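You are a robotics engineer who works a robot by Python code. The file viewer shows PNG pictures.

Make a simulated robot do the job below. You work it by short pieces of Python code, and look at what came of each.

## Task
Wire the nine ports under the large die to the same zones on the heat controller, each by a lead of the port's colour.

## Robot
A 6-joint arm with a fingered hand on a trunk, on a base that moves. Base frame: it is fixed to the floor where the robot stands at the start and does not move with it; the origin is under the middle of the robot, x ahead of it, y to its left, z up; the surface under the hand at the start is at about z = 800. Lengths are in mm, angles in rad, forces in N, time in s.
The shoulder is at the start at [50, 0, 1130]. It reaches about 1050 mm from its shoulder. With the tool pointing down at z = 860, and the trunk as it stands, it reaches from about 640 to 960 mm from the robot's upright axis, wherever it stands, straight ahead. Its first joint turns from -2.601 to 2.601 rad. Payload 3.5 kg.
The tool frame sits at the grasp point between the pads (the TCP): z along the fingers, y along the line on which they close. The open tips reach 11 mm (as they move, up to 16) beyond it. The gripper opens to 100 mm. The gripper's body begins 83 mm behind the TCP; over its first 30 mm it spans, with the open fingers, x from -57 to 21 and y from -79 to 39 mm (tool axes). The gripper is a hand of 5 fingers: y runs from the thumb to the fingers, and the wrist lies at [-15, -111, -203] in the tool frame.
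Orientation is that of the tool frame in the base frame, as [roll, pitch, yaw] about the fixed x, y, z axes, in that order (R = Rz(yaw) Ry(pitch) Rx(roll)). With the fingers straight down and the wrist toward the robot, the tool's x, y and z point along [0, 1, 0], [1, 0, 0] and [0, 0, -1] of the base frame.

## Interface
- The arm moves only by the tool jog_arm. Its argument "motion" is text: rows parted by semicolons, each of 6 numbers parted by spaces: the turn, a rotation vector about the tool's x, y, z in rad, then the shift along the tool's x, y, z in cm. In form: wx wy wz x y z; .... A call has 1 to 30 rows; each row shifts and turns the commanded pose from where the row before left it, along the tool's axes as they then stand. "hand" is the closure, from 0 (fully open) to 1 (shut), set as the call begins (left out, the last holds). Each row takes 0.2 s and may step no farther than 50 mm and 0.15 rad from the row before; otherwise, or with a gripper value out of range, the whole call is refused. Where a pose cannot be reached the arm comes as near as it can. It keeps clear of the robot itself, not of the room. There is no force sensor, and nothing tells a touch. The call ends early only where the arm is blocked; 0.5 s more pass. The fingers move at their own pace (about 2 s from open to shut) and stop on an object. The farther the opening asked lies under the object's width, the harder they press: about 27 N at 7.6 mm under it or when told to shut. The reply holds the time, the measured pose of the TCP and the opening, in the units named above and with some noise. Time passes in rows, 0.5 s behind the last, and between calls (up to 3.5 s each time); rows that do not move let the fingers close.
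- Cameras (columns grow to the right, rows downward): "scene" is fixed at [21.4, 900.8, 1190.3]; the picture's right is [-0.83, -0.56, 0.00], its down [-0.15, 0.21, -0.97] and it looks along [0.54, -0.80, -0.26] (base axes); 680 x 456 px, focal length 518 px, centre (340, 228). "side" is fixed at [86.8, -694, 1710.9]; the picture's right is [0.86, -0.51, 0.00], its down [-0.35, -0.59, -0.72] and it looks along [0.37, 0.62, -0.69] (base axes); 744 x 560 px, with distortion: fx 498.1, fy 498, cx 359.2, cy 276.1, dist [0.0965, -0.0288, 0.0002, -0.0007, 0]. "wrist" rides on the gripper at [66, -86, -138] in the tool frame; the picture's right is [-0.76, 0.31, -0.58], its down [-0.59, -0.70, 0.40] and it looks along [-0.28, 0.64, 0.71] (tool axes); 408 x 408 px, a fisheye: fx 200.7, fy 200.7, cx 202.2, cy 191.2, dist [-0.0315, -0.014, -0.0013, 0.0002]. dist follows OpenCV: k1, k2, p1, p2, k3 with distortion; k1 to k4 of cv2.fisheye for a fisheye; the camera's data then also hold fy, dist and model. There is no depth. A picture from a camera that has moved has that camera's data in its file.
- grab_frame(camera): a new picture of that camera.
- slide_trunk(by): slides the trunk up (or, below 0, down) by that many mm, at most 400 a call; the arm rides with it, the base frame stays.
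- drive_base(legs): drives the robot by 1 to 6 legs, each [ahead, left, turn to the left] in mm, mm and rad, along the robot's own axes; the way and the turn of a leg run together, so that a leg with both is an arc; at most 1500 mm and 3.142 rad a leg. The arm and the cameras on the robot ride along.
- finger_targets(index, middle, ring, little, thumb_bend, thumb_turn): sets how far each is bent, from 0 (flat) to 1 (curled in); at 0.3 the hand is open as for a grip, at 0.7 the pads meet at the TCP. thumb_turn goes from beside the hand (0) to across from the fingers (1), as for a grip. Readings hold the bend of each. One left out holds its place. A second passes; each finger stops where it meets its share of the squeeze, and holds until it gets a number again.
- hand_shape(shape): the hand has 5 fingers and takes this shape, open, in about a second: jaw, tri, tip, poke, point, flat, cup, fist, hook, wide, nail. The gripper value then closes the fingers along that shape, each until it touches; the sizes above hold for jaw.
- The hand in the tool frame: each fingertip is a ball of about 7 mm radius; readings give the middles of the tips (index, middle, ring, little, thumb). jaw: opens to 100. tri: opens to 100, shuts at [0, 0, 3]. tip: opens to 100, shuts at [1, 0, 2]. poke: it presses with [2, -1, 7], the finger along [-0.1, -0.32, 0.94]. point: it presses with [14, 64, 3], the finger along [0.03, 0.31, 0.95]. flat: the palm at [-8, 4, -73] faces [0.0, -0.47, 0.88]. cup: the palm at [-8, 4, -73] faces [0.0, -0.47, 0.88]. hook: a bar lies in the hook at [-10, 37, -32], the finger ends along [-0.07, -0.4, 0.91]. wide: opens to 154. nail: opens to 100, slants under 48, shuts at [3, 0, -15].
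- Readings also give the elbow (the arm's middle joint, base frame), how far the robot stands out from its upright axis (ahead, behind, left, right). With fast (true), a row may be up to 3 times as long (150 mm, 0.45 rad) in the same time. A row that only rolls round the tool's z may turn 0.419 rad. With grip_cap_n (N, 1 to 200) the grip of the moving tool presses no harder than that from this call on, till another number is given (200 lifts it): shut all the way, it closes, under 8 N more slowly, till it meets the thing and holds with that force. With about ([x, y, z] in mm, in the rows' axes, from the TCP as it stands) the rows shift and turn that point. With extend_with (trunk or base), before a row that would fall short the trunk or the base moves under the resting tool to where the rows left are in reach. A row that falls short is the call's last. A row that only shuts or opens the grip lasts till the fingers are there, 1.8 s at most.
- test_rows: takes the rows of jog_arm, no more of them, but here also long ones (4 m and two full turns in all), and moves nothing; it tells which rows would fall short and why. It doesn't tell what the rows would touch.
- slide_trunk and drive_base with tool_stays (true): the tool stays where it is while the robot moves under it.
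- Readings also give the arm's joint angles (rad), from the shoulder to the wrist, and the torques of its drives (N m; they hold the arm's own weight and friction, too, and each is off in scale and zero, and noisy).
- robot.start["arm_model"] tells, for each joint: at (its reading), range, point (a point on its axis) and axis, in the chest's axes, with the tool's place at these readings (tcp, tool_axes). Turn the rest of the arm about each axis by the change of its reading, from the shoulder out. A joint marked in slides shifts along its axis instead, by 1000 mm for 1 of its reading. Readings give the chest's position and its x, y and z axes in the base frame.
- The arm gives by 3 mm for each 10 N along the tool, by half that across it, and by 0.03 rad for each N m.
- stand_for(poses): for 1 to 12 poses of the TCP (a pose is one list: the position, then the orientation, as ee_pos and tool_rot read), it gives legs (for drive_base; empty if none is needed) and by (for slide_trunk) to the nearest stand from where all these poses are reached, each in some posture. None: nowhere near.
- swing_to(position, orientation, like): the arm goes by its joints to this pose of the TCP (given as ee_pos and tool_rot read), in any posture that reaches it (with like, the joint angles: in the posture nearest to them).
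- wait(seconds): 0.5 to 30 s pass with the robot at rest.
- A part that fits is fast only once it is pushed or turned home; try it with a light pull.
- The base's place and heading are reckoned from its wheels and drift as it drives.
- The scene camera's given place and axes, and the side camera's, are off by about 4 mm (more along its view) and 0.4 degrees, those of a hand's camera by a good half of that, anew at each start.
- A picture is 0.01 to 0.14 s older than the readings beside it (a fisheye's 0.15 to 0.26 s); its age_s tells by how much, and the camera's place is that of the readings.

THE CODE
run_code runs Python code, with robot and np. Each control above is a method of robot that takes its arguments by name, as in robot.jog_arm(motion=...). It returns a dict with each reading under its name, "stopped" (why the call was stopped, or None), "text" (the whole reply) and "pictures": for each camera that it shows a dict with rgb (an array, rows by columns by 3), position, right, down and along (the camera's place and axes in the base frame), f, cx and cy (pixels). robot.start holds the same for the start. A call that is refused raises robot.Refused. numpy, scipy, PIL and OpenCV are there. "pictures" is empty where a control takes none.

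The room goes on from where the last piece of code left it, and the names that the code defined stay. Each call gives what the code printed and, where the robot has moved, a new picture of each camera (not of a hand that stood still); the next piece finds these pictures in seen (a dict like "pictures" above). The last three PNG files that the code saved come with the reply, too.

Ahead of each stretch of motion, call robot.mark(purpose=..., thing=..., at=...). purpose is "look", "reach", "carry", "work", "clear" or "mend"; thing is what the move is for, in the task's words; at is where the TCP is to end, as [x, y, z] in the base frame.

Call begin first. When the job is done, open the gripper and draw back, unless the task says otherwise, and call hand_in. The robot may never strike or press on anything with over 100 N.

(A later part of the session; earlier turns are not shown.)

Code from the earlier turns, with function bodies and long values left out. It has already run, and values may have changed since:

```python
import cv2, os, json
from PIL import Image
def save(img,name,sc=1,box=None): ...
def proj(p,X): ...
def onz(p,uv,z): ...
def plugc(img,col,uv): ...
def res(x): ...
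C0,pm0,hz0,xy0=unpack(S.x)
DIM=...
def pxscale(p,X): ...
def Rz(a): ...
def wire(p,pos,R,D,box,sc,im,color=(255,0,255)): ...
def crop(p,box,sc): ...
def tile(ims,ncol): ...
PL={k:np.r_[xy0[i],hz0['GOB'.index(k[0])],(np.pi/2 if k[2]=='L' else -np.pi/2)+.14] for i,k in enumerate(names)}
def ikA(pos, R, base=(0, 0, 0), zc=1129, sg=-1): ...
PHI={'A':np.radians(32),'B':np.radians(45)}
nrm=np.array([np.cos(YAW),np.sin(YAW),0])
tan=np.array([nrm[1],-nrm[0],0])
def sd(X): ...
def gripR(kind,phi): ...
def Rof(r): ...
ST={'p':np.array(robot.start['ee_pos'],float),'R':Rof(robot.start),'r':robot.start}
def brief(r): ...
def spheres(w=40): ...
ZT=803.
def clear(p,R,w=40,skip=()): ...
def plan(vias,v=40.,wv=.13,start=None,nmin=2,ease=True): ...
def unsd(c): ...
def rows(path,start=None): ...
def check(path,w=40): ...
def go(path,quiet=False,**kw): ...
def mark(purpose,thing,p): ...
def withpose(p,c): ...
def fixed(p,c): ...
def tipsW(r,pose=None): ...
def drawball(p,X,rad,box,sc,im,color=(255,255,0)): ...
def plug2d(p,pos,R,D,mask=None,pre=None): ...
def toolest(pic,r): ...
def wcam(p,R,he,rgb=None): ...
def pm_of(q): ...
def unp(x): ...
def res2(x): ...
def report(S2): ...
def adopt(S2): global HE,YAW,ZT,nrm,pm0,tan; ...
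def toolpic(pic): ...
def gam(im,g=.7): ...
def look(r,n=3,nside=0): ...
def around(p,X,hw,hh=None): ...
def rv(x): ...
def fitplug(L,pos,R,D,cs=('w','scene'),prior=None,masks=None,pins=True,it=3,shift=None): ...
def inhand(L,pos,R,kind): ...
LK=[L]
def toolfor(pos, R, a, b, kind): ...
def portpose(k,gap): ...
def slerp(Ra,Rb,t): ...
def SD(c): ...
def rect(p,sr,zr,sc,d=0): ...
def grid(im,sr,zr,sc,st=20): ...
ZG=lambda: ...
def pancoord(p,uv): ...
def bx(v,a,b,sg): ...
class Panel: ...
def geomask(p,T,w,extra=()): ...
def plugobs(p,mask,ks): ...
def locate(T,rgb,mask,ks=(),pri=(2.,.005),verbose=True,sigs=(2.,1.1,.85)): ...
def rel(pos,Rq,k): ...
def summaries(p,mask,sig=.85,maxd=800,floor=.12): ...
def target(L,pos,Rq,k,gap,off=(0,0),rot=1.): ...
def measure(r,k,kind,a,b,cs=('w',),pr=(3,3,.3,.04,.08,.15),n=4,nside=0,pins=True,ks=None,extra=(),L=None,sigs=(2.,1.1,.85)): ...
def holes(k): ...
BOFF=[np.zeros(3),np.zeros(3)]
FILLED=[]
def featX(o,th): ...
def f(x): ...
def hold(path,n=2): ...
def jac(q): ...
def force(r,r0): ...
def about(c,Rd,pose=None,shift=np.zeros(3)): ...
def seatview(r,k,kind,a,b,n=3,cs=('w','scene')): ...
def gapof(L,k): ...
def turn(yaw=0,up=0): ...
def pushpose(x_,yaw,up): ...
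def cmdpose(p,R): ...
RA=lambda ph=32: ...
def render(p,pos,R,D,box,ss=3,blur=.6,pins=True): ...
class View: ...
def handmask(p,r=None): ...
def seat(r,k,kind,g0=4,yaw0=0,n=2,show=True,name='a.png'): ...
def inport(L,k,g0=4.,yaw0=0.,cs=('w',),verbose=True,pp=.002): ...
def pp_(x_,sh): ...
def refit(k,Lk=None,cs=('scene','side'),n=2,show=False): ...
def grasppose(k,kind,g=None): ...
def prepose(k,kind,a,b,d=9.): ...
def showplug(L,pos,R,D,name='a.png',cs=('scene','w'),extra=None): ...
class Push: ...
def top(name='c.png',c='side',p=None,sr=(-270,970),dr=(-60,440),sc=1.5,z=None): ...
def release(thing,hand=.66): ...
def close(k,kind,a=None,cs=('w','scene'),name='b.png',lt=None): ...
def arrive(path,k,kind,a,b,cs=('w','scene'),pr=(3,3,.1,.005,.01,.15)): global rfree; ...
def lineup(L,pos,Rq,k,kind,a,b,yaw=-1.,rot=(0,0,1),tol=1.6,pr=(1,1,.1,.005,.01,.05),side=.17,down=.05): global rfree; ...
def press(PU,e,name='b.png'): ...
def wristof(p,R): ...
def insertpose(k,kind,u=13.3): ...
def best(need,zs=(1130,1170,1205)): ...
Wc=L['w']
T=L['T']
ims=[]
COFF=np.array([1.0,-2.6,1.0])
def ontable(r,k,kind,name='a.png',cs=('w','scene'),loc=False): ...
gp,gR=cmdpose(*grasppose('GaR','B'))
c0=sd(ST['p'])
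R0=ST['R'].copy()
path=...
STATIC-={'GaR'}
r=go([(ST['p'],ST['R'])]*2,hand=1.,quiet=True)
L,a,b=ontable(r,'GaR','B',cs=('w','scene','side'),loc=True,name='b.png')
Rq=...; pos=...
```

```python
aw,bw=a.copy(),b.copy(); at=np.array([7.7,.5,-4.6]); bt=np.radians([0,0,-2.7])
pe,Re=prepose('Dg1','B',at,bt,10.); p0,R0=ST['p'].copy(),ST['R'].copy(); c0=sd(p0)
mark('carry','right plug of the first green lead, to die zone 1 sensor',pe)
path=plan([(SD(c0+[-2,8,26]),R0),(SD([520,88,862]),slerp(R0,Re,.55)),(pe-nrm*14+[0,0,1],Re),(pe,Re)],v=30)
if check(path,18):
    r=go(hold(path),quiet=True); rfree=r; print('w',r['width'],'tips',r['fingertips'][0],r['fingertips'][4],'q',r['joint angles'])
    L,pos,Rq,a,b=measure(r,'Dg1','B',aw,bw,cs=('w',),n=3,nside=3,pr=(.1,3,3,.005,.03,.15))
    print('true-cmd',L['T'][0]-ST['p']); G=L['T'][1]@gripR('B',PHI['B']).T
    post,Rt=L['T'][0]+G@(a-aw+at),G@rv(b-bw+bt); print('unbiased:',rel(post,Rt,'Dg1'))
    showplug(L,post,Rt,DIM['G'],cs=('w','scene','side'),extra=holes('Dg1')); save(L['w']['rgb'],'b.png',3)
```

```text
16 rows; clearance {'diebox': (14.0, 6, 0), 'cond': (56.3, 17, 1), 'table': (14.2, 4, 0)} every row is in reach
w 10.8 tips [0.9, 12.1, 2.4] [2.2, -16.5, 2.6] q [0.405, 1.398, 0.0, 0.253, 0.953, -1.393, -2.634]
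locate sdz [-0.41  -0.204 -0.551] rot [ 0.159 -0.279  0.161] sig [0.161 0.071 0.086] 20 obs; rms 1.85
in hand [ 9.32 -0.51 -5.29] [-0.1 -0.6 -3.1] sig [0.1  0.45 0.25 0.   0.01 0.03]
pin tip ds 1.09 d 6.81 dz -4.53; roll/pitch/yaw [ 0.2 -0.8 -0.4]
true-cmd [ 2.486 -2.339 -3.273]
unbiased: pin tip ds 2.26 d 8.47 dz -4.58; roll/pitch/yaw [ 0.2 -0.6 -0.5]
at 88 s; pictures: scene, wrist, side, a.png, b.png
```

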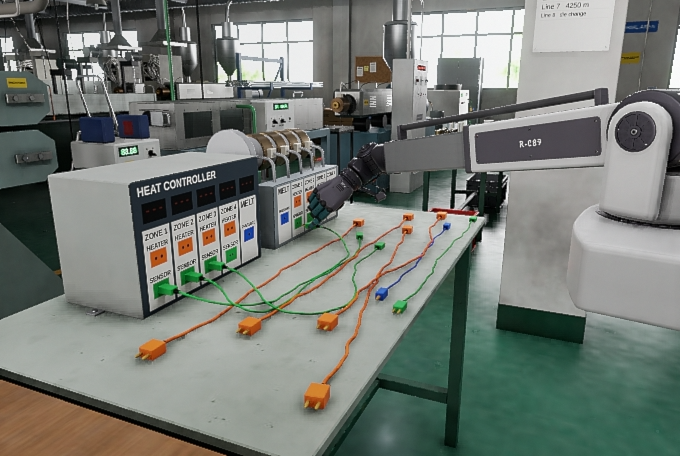

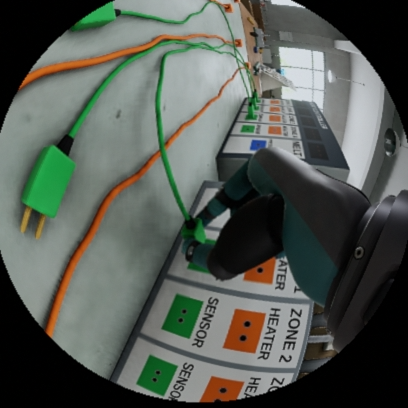

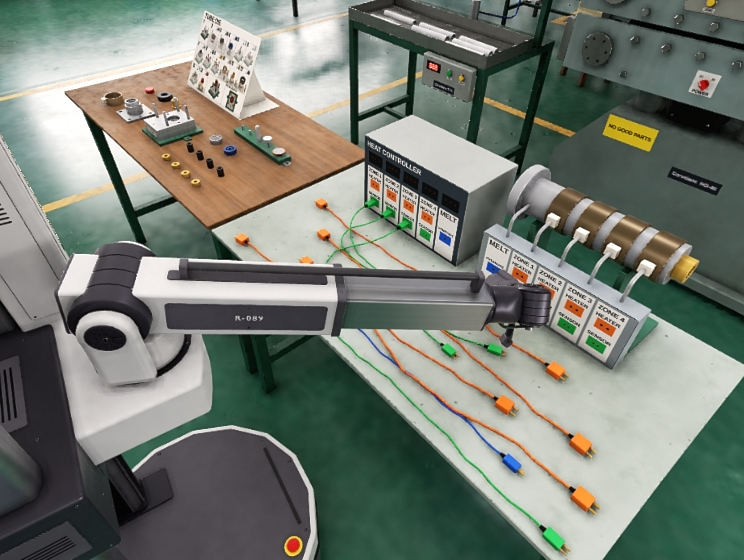

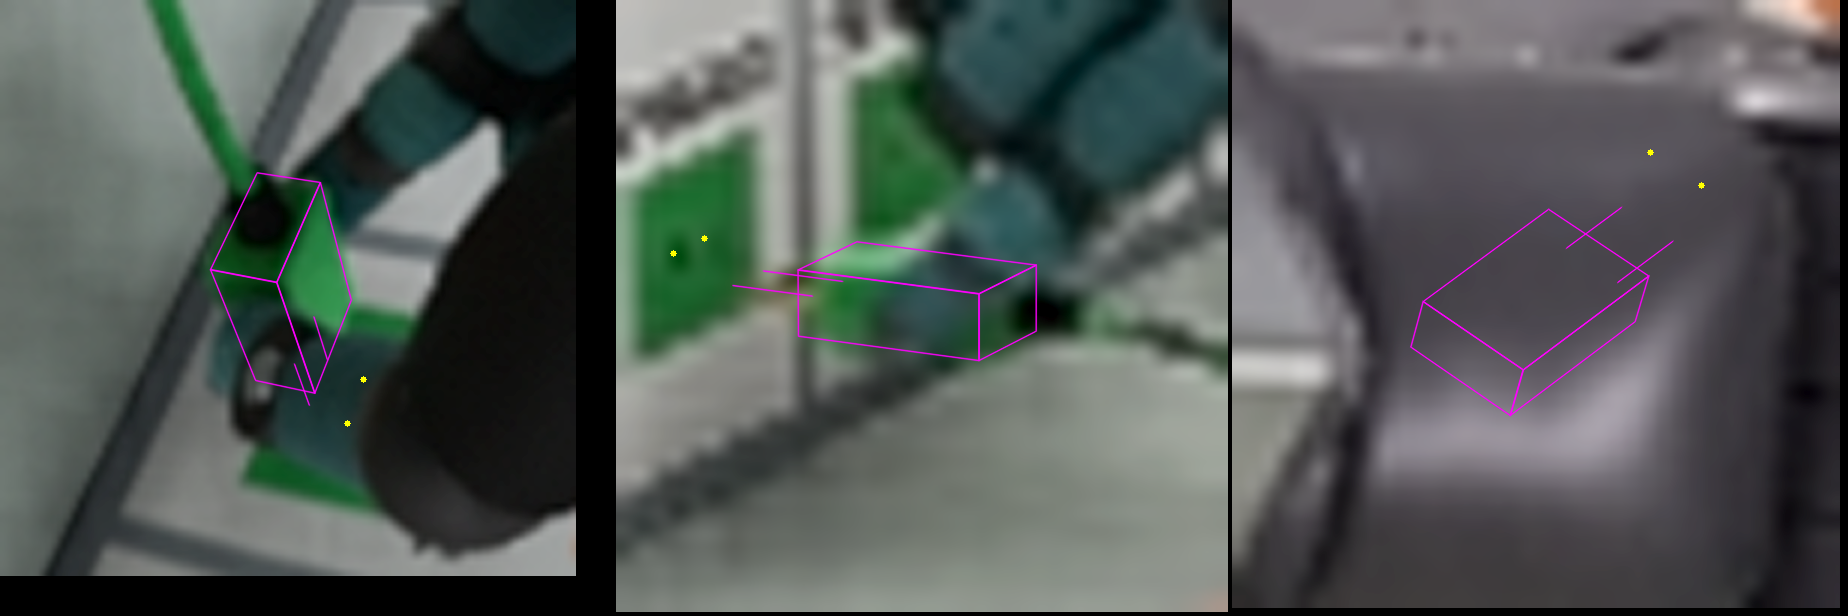

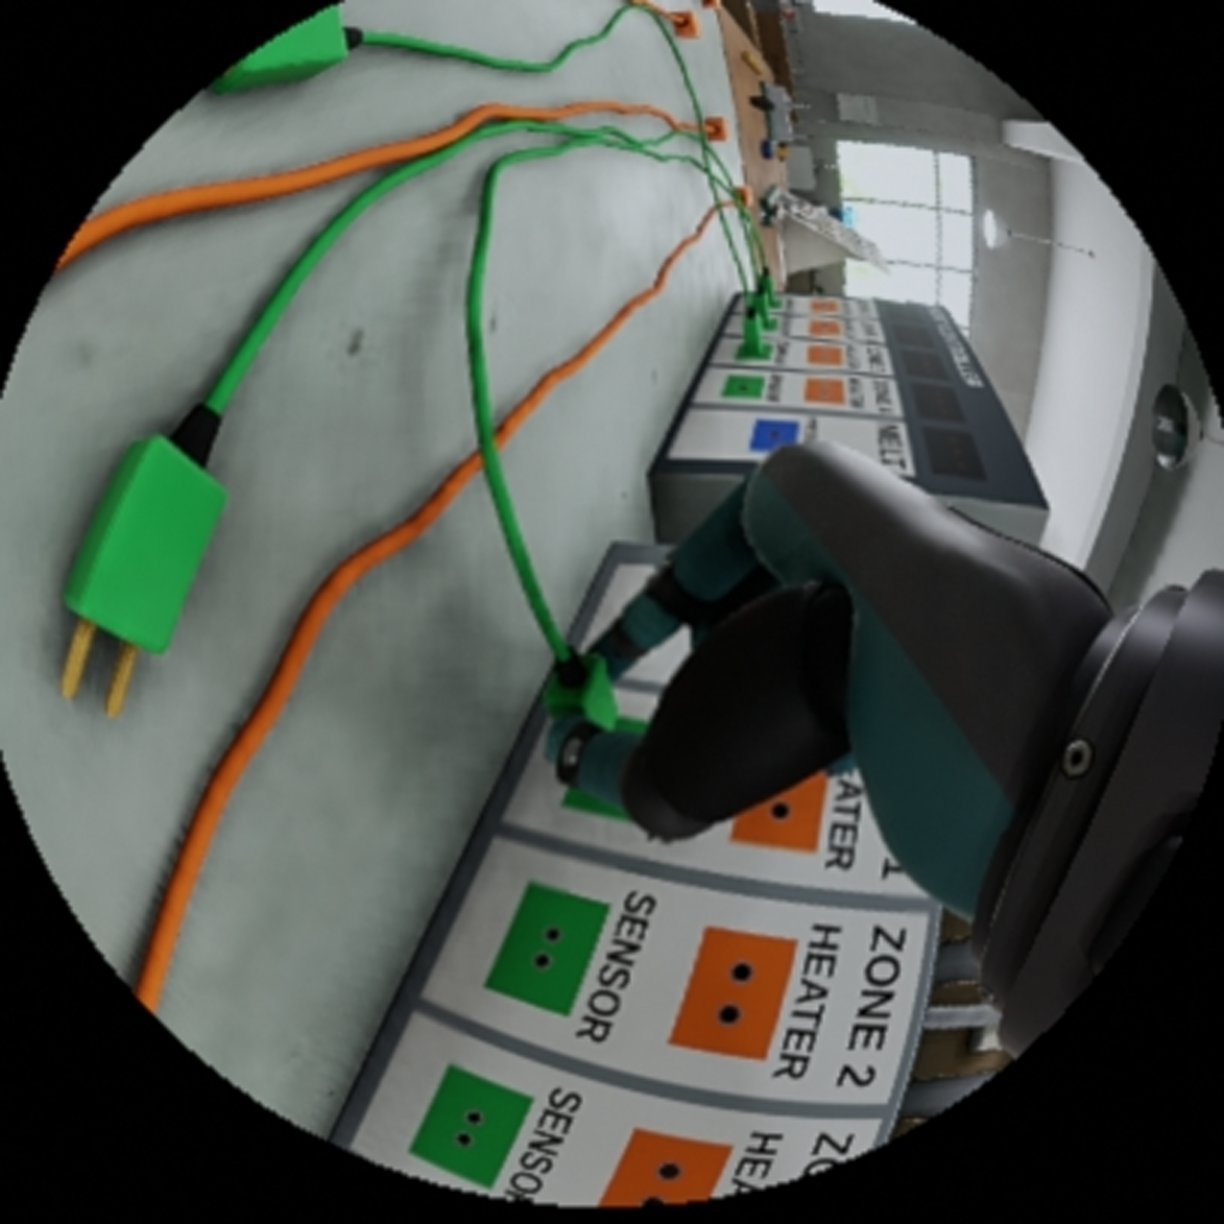

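```python
print(' '.join('%s%s%s'%(o['kind'],o['par'] if o['kind']=='plug' else o['c'].round(0),o['res'].round(1)) for o in L['ob']))
Te=(np.array(r['ee_pos']),Rof(r)); Tl,ob=locate(Te,L['w']['rgb'],L['mk'],())
print(' '.join('%s%s%s'%(o['kind'],o['c'].round(0),o['res'].round(1)) for o in ob))
for c in ('scene','side'):
    ob=summaries(C0[c],None,sig=.7,maxd=2500); print(c,' '.join('%s%s'%(o['par'][0],(o['uv']-proj(C0[c],pm0[o['par'][0]])).round(2)) for o in ob if o['kind']=='port'))
```

```text
port[140.   0.][-0.2 -1.5] port[210.   0.][ 0.6 -1.2] port[70. 58.][ 0.9 -0.8] port[140.  58.][0.2 0.6] port[210.  58.][0.5 1.2] port[280.  28.][ 0.9 -0.3] port[580.   0.][0.1 1.5] port[650.   0.][-0.4  0.8] port[510.  58.][-0.5 -2.1] port[580.  58.][0.5 0.8] port[650.  58.][ 0.8 -0.1] card[211. 112.][-0.9  1.1] card[277. 112.][-1.2  2.6] card[545.  51.][-0.3  0. ] card[545.  88.][-0.3  0. ] card[580. 112.][-2.  0.] card[615.  49.][ 0.2 -0. ] card[615.  88.][ 1.3 -0. ] plugOaL[-1.3 -0.5] plugBaR[ -1.3 -10.9]
locate sdz [-0.414  0.08  -0.074] rot [0.065 0.247 0.177] sig [0.202 0.073 0.169] 18 obs; rms 0.78
port[140.   0.][-0.  -0.7] port[210.   0.][0.5 0.1] port[70. 58.][ 0.7 -1.1] port[140.  58.][-0.   0.2] port[210.  58.][0.3 0.6] port[280.  28.][0.7 0.1] port[580.   0.][0.1 1.9] port[650.   0.][-0.2  0.6] port[510.  58.][-0.8 -2.7] port[580.  58.][0.1 0.7] port[650.  58.][0.1 0.3] card[211. 112.][-0.4  0.5] card[277. 112.][-0.8  2.3] card[545.  51.][-0.1  0. ] card[545.  88.][ 0.7 -0. ] card[580. 112.][-1.1 -0. ] card[615.  49.][0. 0.] card[615.  88.][ 0.9 -0. ]
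scene Cg1[ 0.23 -0.04] Cg2[ 0.26 -0.04] Cg3[0.17 0.  ] Cg4[ 0.28 -0.03] Co1[ 0.27 -0.15] Co2[ 0.28 -0.12] Co3[ 0.21 -0.08] Co4[ 0.27 -0.06] Cb0[ 0.18 -0.02] Db0[ 0.21 -0.02] Dg1[0.16 0.02] Dg2[ 0.27 -0.  ] Dg3[-0.05  0.18] Dg4[-0.17  0.24] Do1[0.03 0.1 ] Do2[-0.09  0.15] Do3[0.06 0.1 ] Do4[-0.15  0.19]
side Cg1[ 0.04 -0.01] Cg2[ 0.08 -0.01] Cg3[-0.08 -0.03] Cg4[-0.12 -0.07] Co1[-0.11 -0.08] Co2[-0.05 -0.05] Co3[-0.18 -0.09] Co4[-0.14 -0.06] Cb0[-0.17 -0.03] Db0[-0.14 -0.01] Dg1[-0.12 -0.02] Dg2[-0.16 -0.03] Dg3[-0.07  0.07] Dg4[-0.08  0.07] Do1[-0.16 -0.02] Do2[-0.17 -0.  ] Do3[-0.15  0.01] Do4[-0.13  0.06]
at 88 s; pictures: none, as the robot has not moved
```

```python
STATIC=set()
def measureB(r,k,aw,bw,at,bt,L=None,n=3):
    L,pos,Rq,a,b=measure(r,k,'B',aw,bw,cs=('w',),n=n,nside=2,pr=(.1,3,3,.005,.03,.15),L=L); D=DIM[k[1].upper()]
    G=L['T'][1]@gripR('B',PHI['B']).T; post,Rt=L['T'][0]+G@(a-aw+at),G@rv(b-bw+bt); print('unbiased:',rel(post,Rt,k))
    pj,Rj,x,sg=fitplug(L,post,Rt,D,cs=('w','scene'),prior=[2,2,2,.005,.03,.06]); print('joint:',rel(pj,Rj,k),x[:3].round(1),sg.round(2))
    ps,Rs,x,sg=fitplug(L,post,Rt,D,cs=('scene',),prior=[2,.2,2,.005,.01,.01]); print('scene:',rel(ps,Rs,k),x[:3].round(1))
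    print('true-cmd',L['T'][0]-ST['p']); L['alt']=[(pj,Rj),(ps,Rs)]
    ims=[]
    for c,ov in (('w',1),('scene',0),('scene',1)):
        hw=int(pxscale(L[c],post)*42)+2; sc=int(640/2/hw); bb=around(L[c],post,hw); im=gam(crop(L[c],bb,sc),.7)
        if ov: wire(L[c],post,Rt,D,bb,sc,im); holes(k)(L[c],bb,sc,im)
        ims.append(im)
    Image.fromarray(tile(ims,3)).save('a.png')
    return L,post,Rt
L,pos,Rq=measureB(r,'Dg1',aw,bw,at,bt,L=L)
PU=Push(L,pos,Rq,'Dg1','B'); mark('work','right plug of the first green lead, into die zone 1 sensor',PU.at(13.3)[0])
r=go(hold([PU.at(-6),PU.at(-3.)]),quiet=True); rfree=r; print(r['fingertips'][0],r['fingertips'][4])
L,pos,Rq=measureB(r,'Dg1',aw,bw,at,bt)
```

```text
locate sdz [-0.414  0.08  -0.074] rot [0.065 0.247 0.177] sig [0.202 0.073 0.169] 18 obs; rms 0.78
in hand [ 9.32 -0.55 -5.27] [-0.1 -0.6 -3.2] sig [0.1  0.44 0.24 0.   0.01 0.03]
pin tip ds 1.17 d 7.14 dz -4.36; roll/pitch/yaw [ 0.2 -0.3 -0.5]
unbiased: pin tip ds 2.35 d 8.80 dz -4.40; roll/pitch/yaw [ 0.2 -0.1 -0.6]
joint: pin tip ds 2.10 d 9.64 dz -4.11; roll/pitch/yaw [ 0.2  0.6 -0.1] [-0.8 -0.   0.7] [0.56 0.41 0.24 0.   0.01 0.02]
scene: pin tip ds 2.34 d 10.21 dz -4.76; roll/pitch/yaw [ 0.2 -0.1 -0.6] [-1.4 -0.  -0.3]
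true-cmd [ 2.206 -2.385 -2.796]
[0.6, 11.6, 3.4] [1.1, -16.5, 2.9]
locate sdz [-0.786 -0.748 -0.865] rot [0.065 0.034 0.127] sig [0.186 0.071 0.153] 17 obs; rms 0.72
in hand [ 9.32 -0.52 -5.23] [-0.  -0.5 -3.7] sig [0.1  0.49 0.27 0.   0.01 0.03]
pin tip ds -0.70 d 1.92 dz -0.15; roll/pitch/yaw [ 0.2 -0.4 -1. ]
unbiased: pin tip ds 0.47 d 3.58 dz -0.19; roll/pitch/yaw [ 0.2 -0.2 -1.1]
joint: pin tip ds 0.33 d 4.71 dz 0.12; roll/pitch/yaw [ 0.3  0.7 -0.1] [-1.1 -0.4  0.8] [0.51 0.38 0.21 0.   0.01 0.02]
scene: pin tip ds 0.45 d 4.95 dz -0.30; roll/pitch/yaw [ 0.2 -0.2 -1.1] [-1.4 -0.  -0.1]
true-cmd [ 1.663 -2.703 -3.088]
at 89 s; pictures: scene, wrist, side, a.png
```

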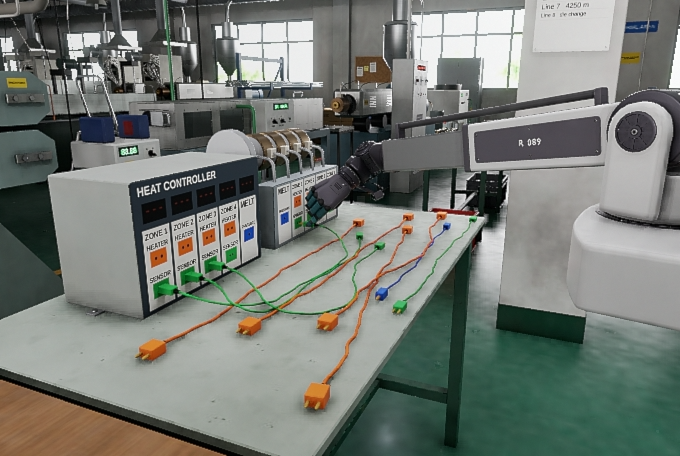

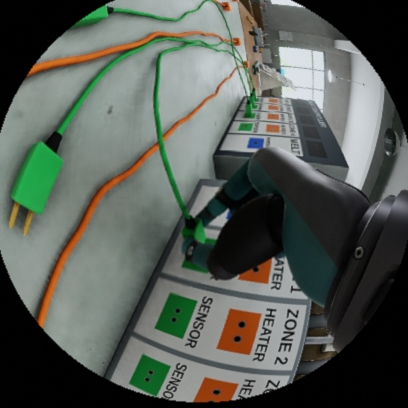

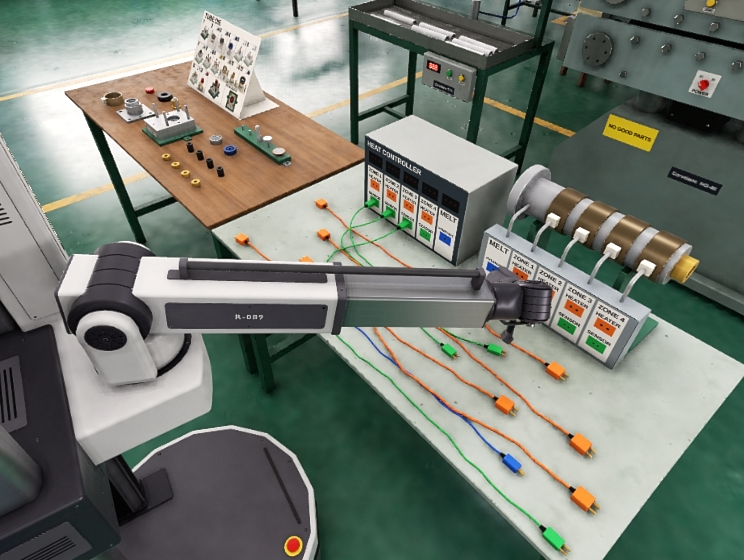

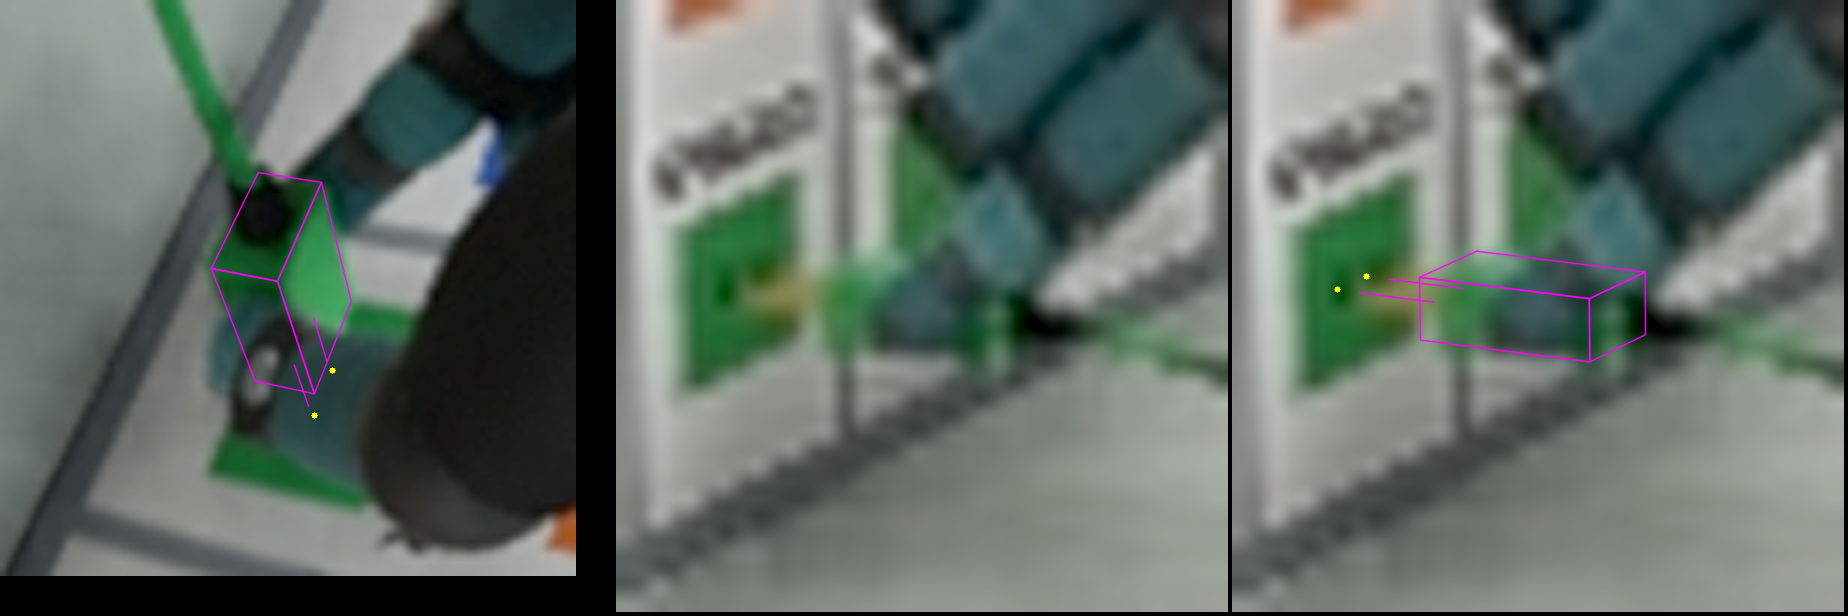

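```python
def seat(r,k,kind,g0=4,yaw0=0,n=2,show=True,name='a.png',cs=None):
    cs=cs or (('w',) if kind=='A' else ('w','scene'))
    L=look(r,n,2 if show else 0); LK.append(L); D=DIM[k[1].upper()]
    Te=(np.array(r['ee_pos'])+BOFF[0],rv(BOFF[1])@Rof(r)); pos=portpose(k,g0)[0]
    ex=[(pos,22)]+[(pm0[j]-nrm*d_,rr_) for j in FILLED for d_,rr_ in((8,19),(24,19),(45,10))]
    mk=geomask(wcam(*Te,HE,L['w']['rgb']),Te,10,ex); Tl,ob=locate(Te,L['w']['rgb'],mk,())
    L['w']=wcam(*Tl,HE,L['w']['rgb']); L['T']=Tl; x,(pos,Rq)=inport(L,k,g0,yaw0,cs=cs); L['plug']=(pos,Rq); L['x']=x
    a2,b2=inhand(L,pos,Rq,kind); print('in hand',a2.round(1),np.degrees(b2).round(1),'true-cmd',(Tl[0]-ST['p']).round(1),'tool sdz',(sd(Tl[0])-sd(pm0[k])).round(1))
    if show:
        ims=[]
        for c,ov in ((('w',0),('w',1),('scene',1),('side',1)) if kind=='A' else (('w',0),('w',1),('scene',0),('scene',1))):
            hw=int(pxscale(L[c],pos)*30)+3; sc=int(480/2/hw); bb=around(L[c],pos,hw); im=gam(crop(L[c],bb,sc),.65)
            if ov: wire(L[c],pos,Rq,dict(D,pl=max(x[0],.1)),bb,sc,im)
            ims.append(im)
        Image.fromarray(tile(ims,4)).save(name)
    return L,x
PU=Push(L,*L['alt'][0],'Dg1','B',off=(-.1,0),side=.14); print(PU.d0)
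r=PU.run([-1.5,1.5,4.5,7.5]); L,x=seat(r,'Dg1','B',8,0,name='b.png')
if force(r,rfree)[1]<9:
    r=PU.run([10.3,13]); L,x=seat(r,'Dg1','B',5,0)
```

```text
4.883466969762958
u 7.5 F [-0.8  3.8  0.2] tips [1.4, 13.3, 2.6] [1.7, -13.6, 2.0]
locate sdz [-0.081 -0.573 -1.679] rot [ 0.17   0.078 -0.004] sig [0.186 0.069 0.125] 14 obs; rms 0.42
gap 6.16 yaw -2.5 pitch 0.1 ds -0.06 rms 0.4
in hand [ 6.8 -0.1 -5.4] [-0.2 -0.  -5.1] true-cmd [ 1.1 -3.  -2.2] tool sdz [-0.9 27.8  5.5]
u 13 F [ 1.  10.5  0.7] tips [0.8, 13.3, 2.7] [2.0, -12.2, 2.1]
locate sdz [ 0.82  -1.647 -1.255] rot [ 0.052  0.098 -0.054] sig [0.182 0.068 0.116] 14 obs; rms 0.4
gap 3.06 yaw -4.6 pitch 0.2 ds -0.12 rms 0.4
in hand [ 7.1  1.7 -6. ] [-0.2 -0.1 -7.4] true-cmd [-1.4 -3.6 -1.3] tool sdz [ 0.  24.8  6.1]
at 92 s; pictures: scene, wrist, side, b.png, a.png
```

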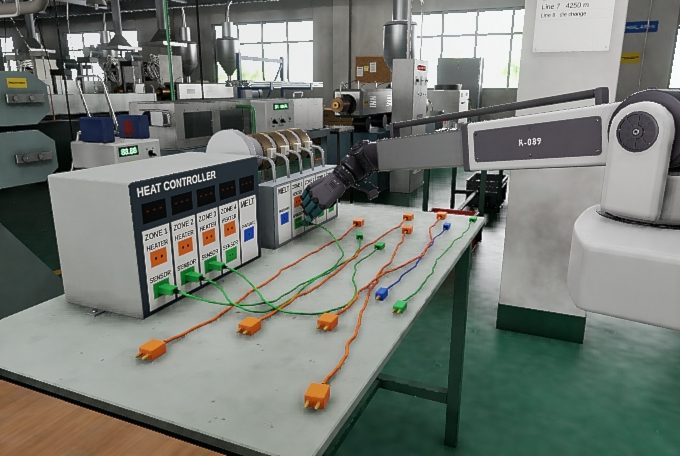

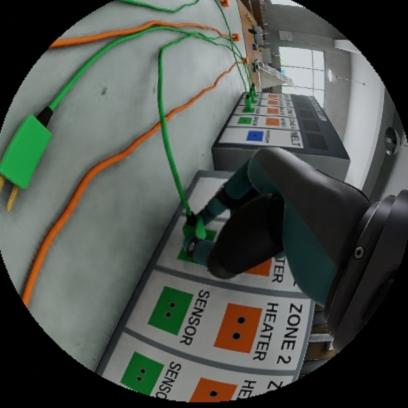

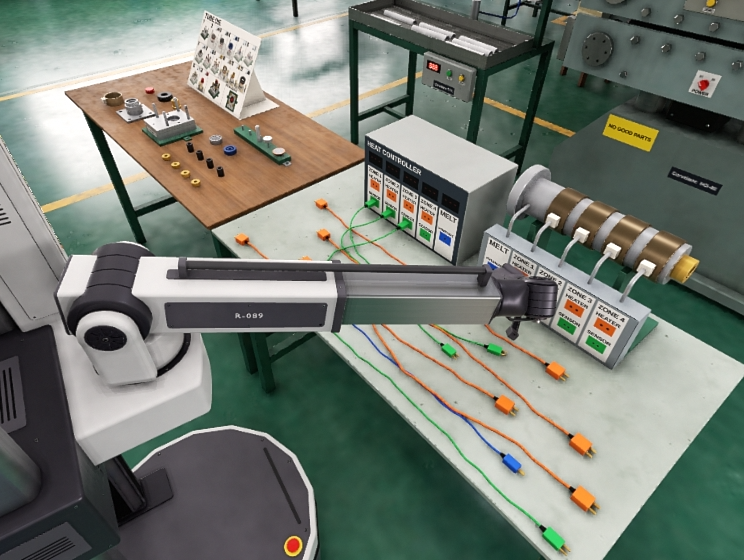

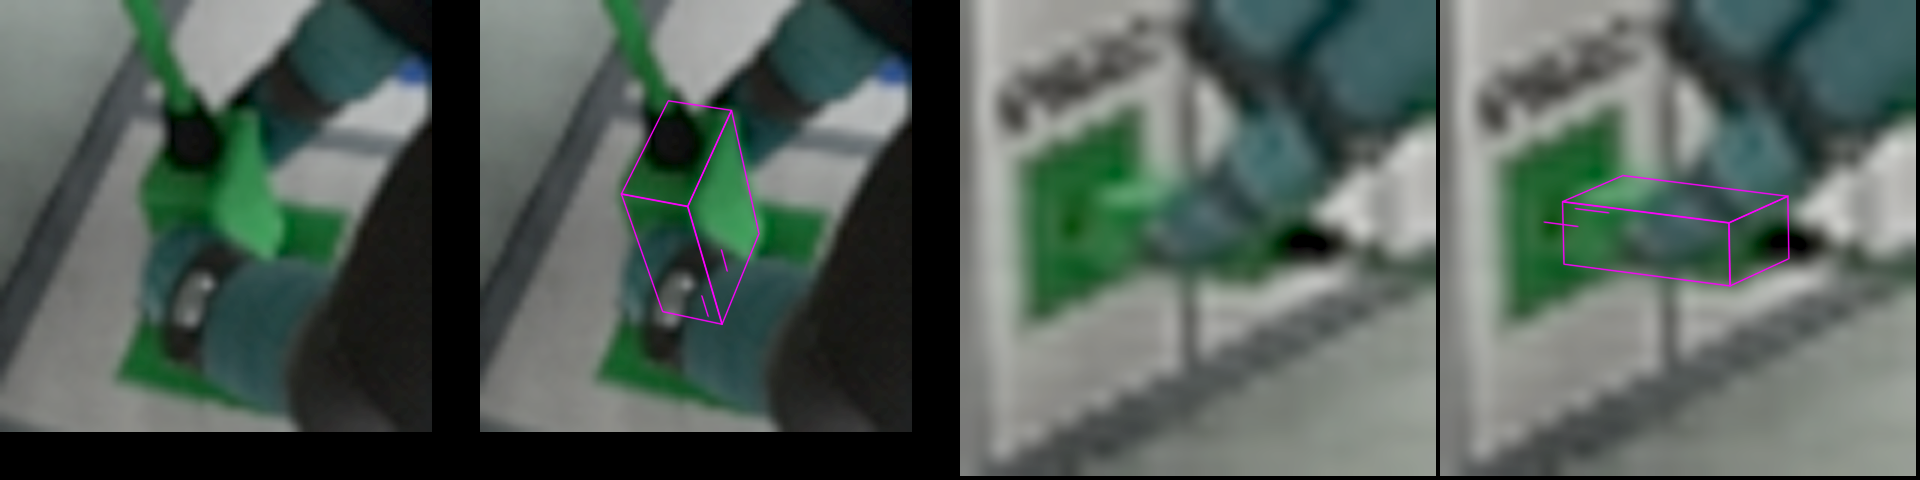

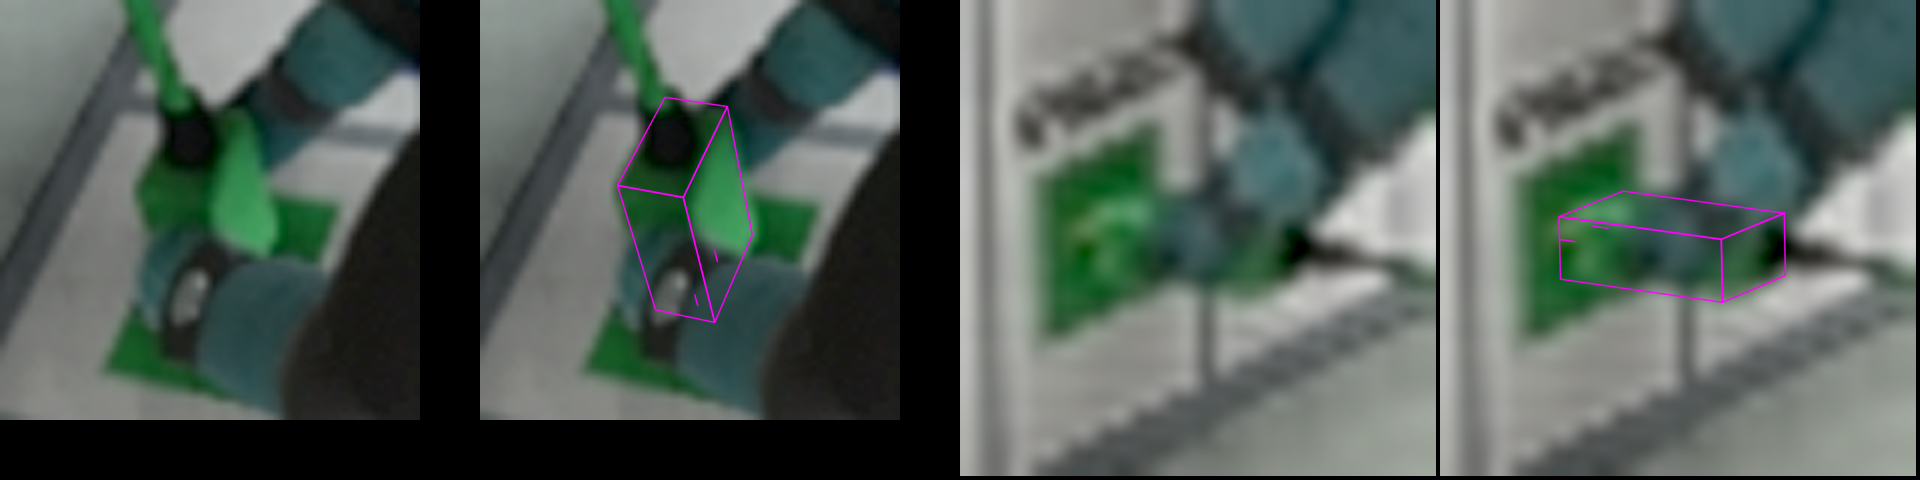

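```python
r=PU.run([15.5,18.5,21.5],ds=1.2); L,x=seat(r,'Dg1','B',.5,0)
```

```text
u 21.5 F [ 3.  17.3  1.4] tips [2.4, 15.1, 2.1] [2.4, -12.6, 1.9]
locate sdz [ 0.005 -0.918 -0.734] rot [0.032 0.104 0.064] sig [0.177 0.068 0.103] 14 obs; rms 0.39
gap -0.30 yaw -0.4 pitch 0.0 ds -0.04 rms 0.38
in hand [ 4.8  1.5 -6.1] [-0.3 -0.4 -3.4] true-cmd [-4.3 -3.3 -0.8] tool sdz [ 1.6 19.1  6.1]
at 93 s; pictures: scene, wrist, side, a.png
```

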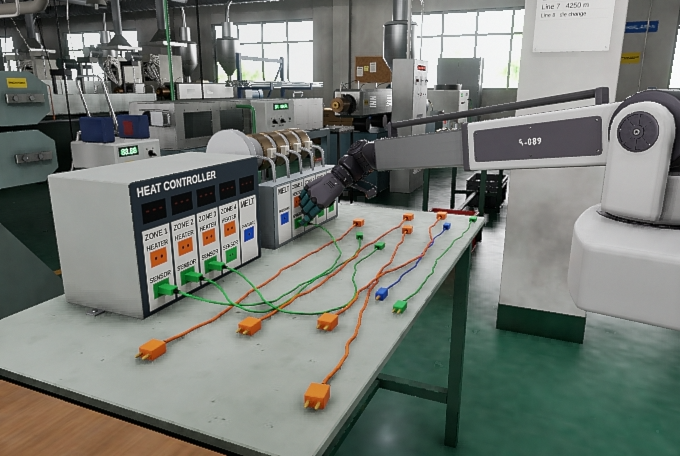

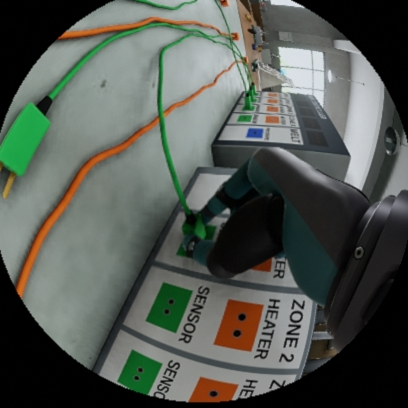

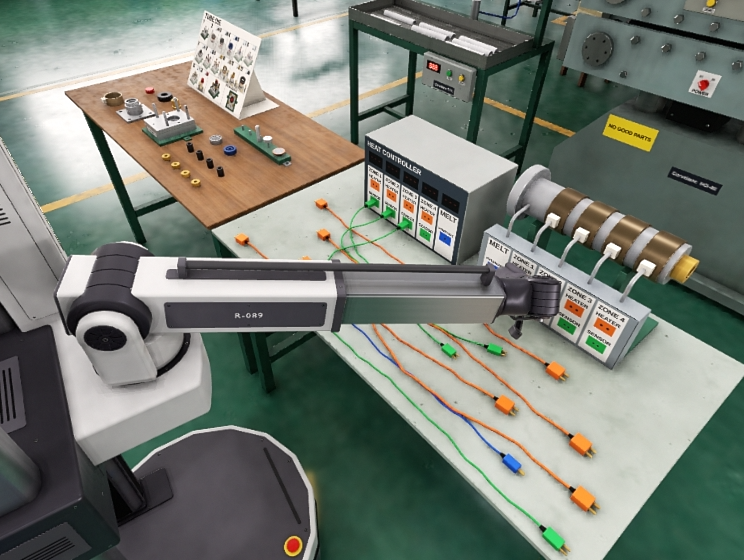

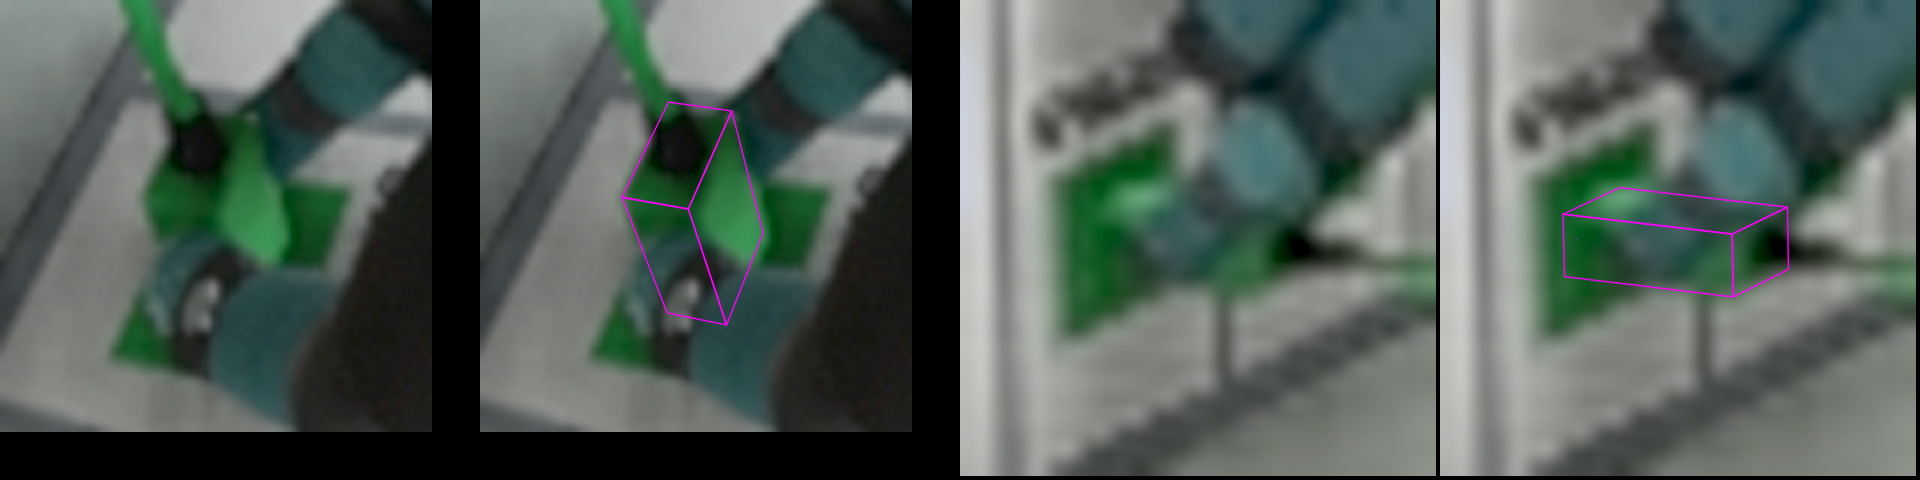

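```python
r=PU.run([17.5,13.5,10],ds=.6); L,x=seat(r,'Dg1','B',.3,0,name='b.png'); PU.adj=PU.adj+tan*.6
def findplug(k,p,near,rad=60):
    """rough pose from the colour blob and the pins' side, then fit"""
    D=DIM[k[0]]; best=None; z=ZT+D['H']/2; q=plugc(p['rgb'],k[0].lower(),near); c=onz(p,q,z); mk=handmask(p)
    for yw in np.radians(np.arange(0,360,20)):
        V=View(p,c,Rz(yw),D,mk); rr=V.res(c,Rz(yw),D); e=np.mean(rr**2)
        if best is None or e<best[0]: best=(e,yw)
    PL[k]=np.r_[c,(best[1]+np.pi)%(2*np.pi)-np.pi]
findplug('GbR',L['side'],(494,349))
refit('GbR',L,cs=('side','scene'),show='a.png'); top(p=L['side'])
```

```text
u 10 F [-1.2 -6.7  0.5] tips [0.7, 13.9, 3.3] [0.6, -13.4, 2.0]
locate sdz [-1.209 -0.887 -0.396] rot [0.044 0.236 0.085] sig [0.182 0.068 0.109] 14 obs; rms 0.55
gap -0.31 yaw -1.7 pitch 0.0 ds -0.07 rms 0.39
in hand [ 7.2  1.4 -5. ] [-0.2 -0.  -4.4] true-cmd [ 4.8 -3.3 -2.5] tool sdz [ 1.  21.6  5. ]
GbR moved [-1.2 -1.6] 1.8 now [575.3 150.  805.5] -68.3
at 94 s; pictures: scene, wrist, side, b.png, a.png, c.png
```

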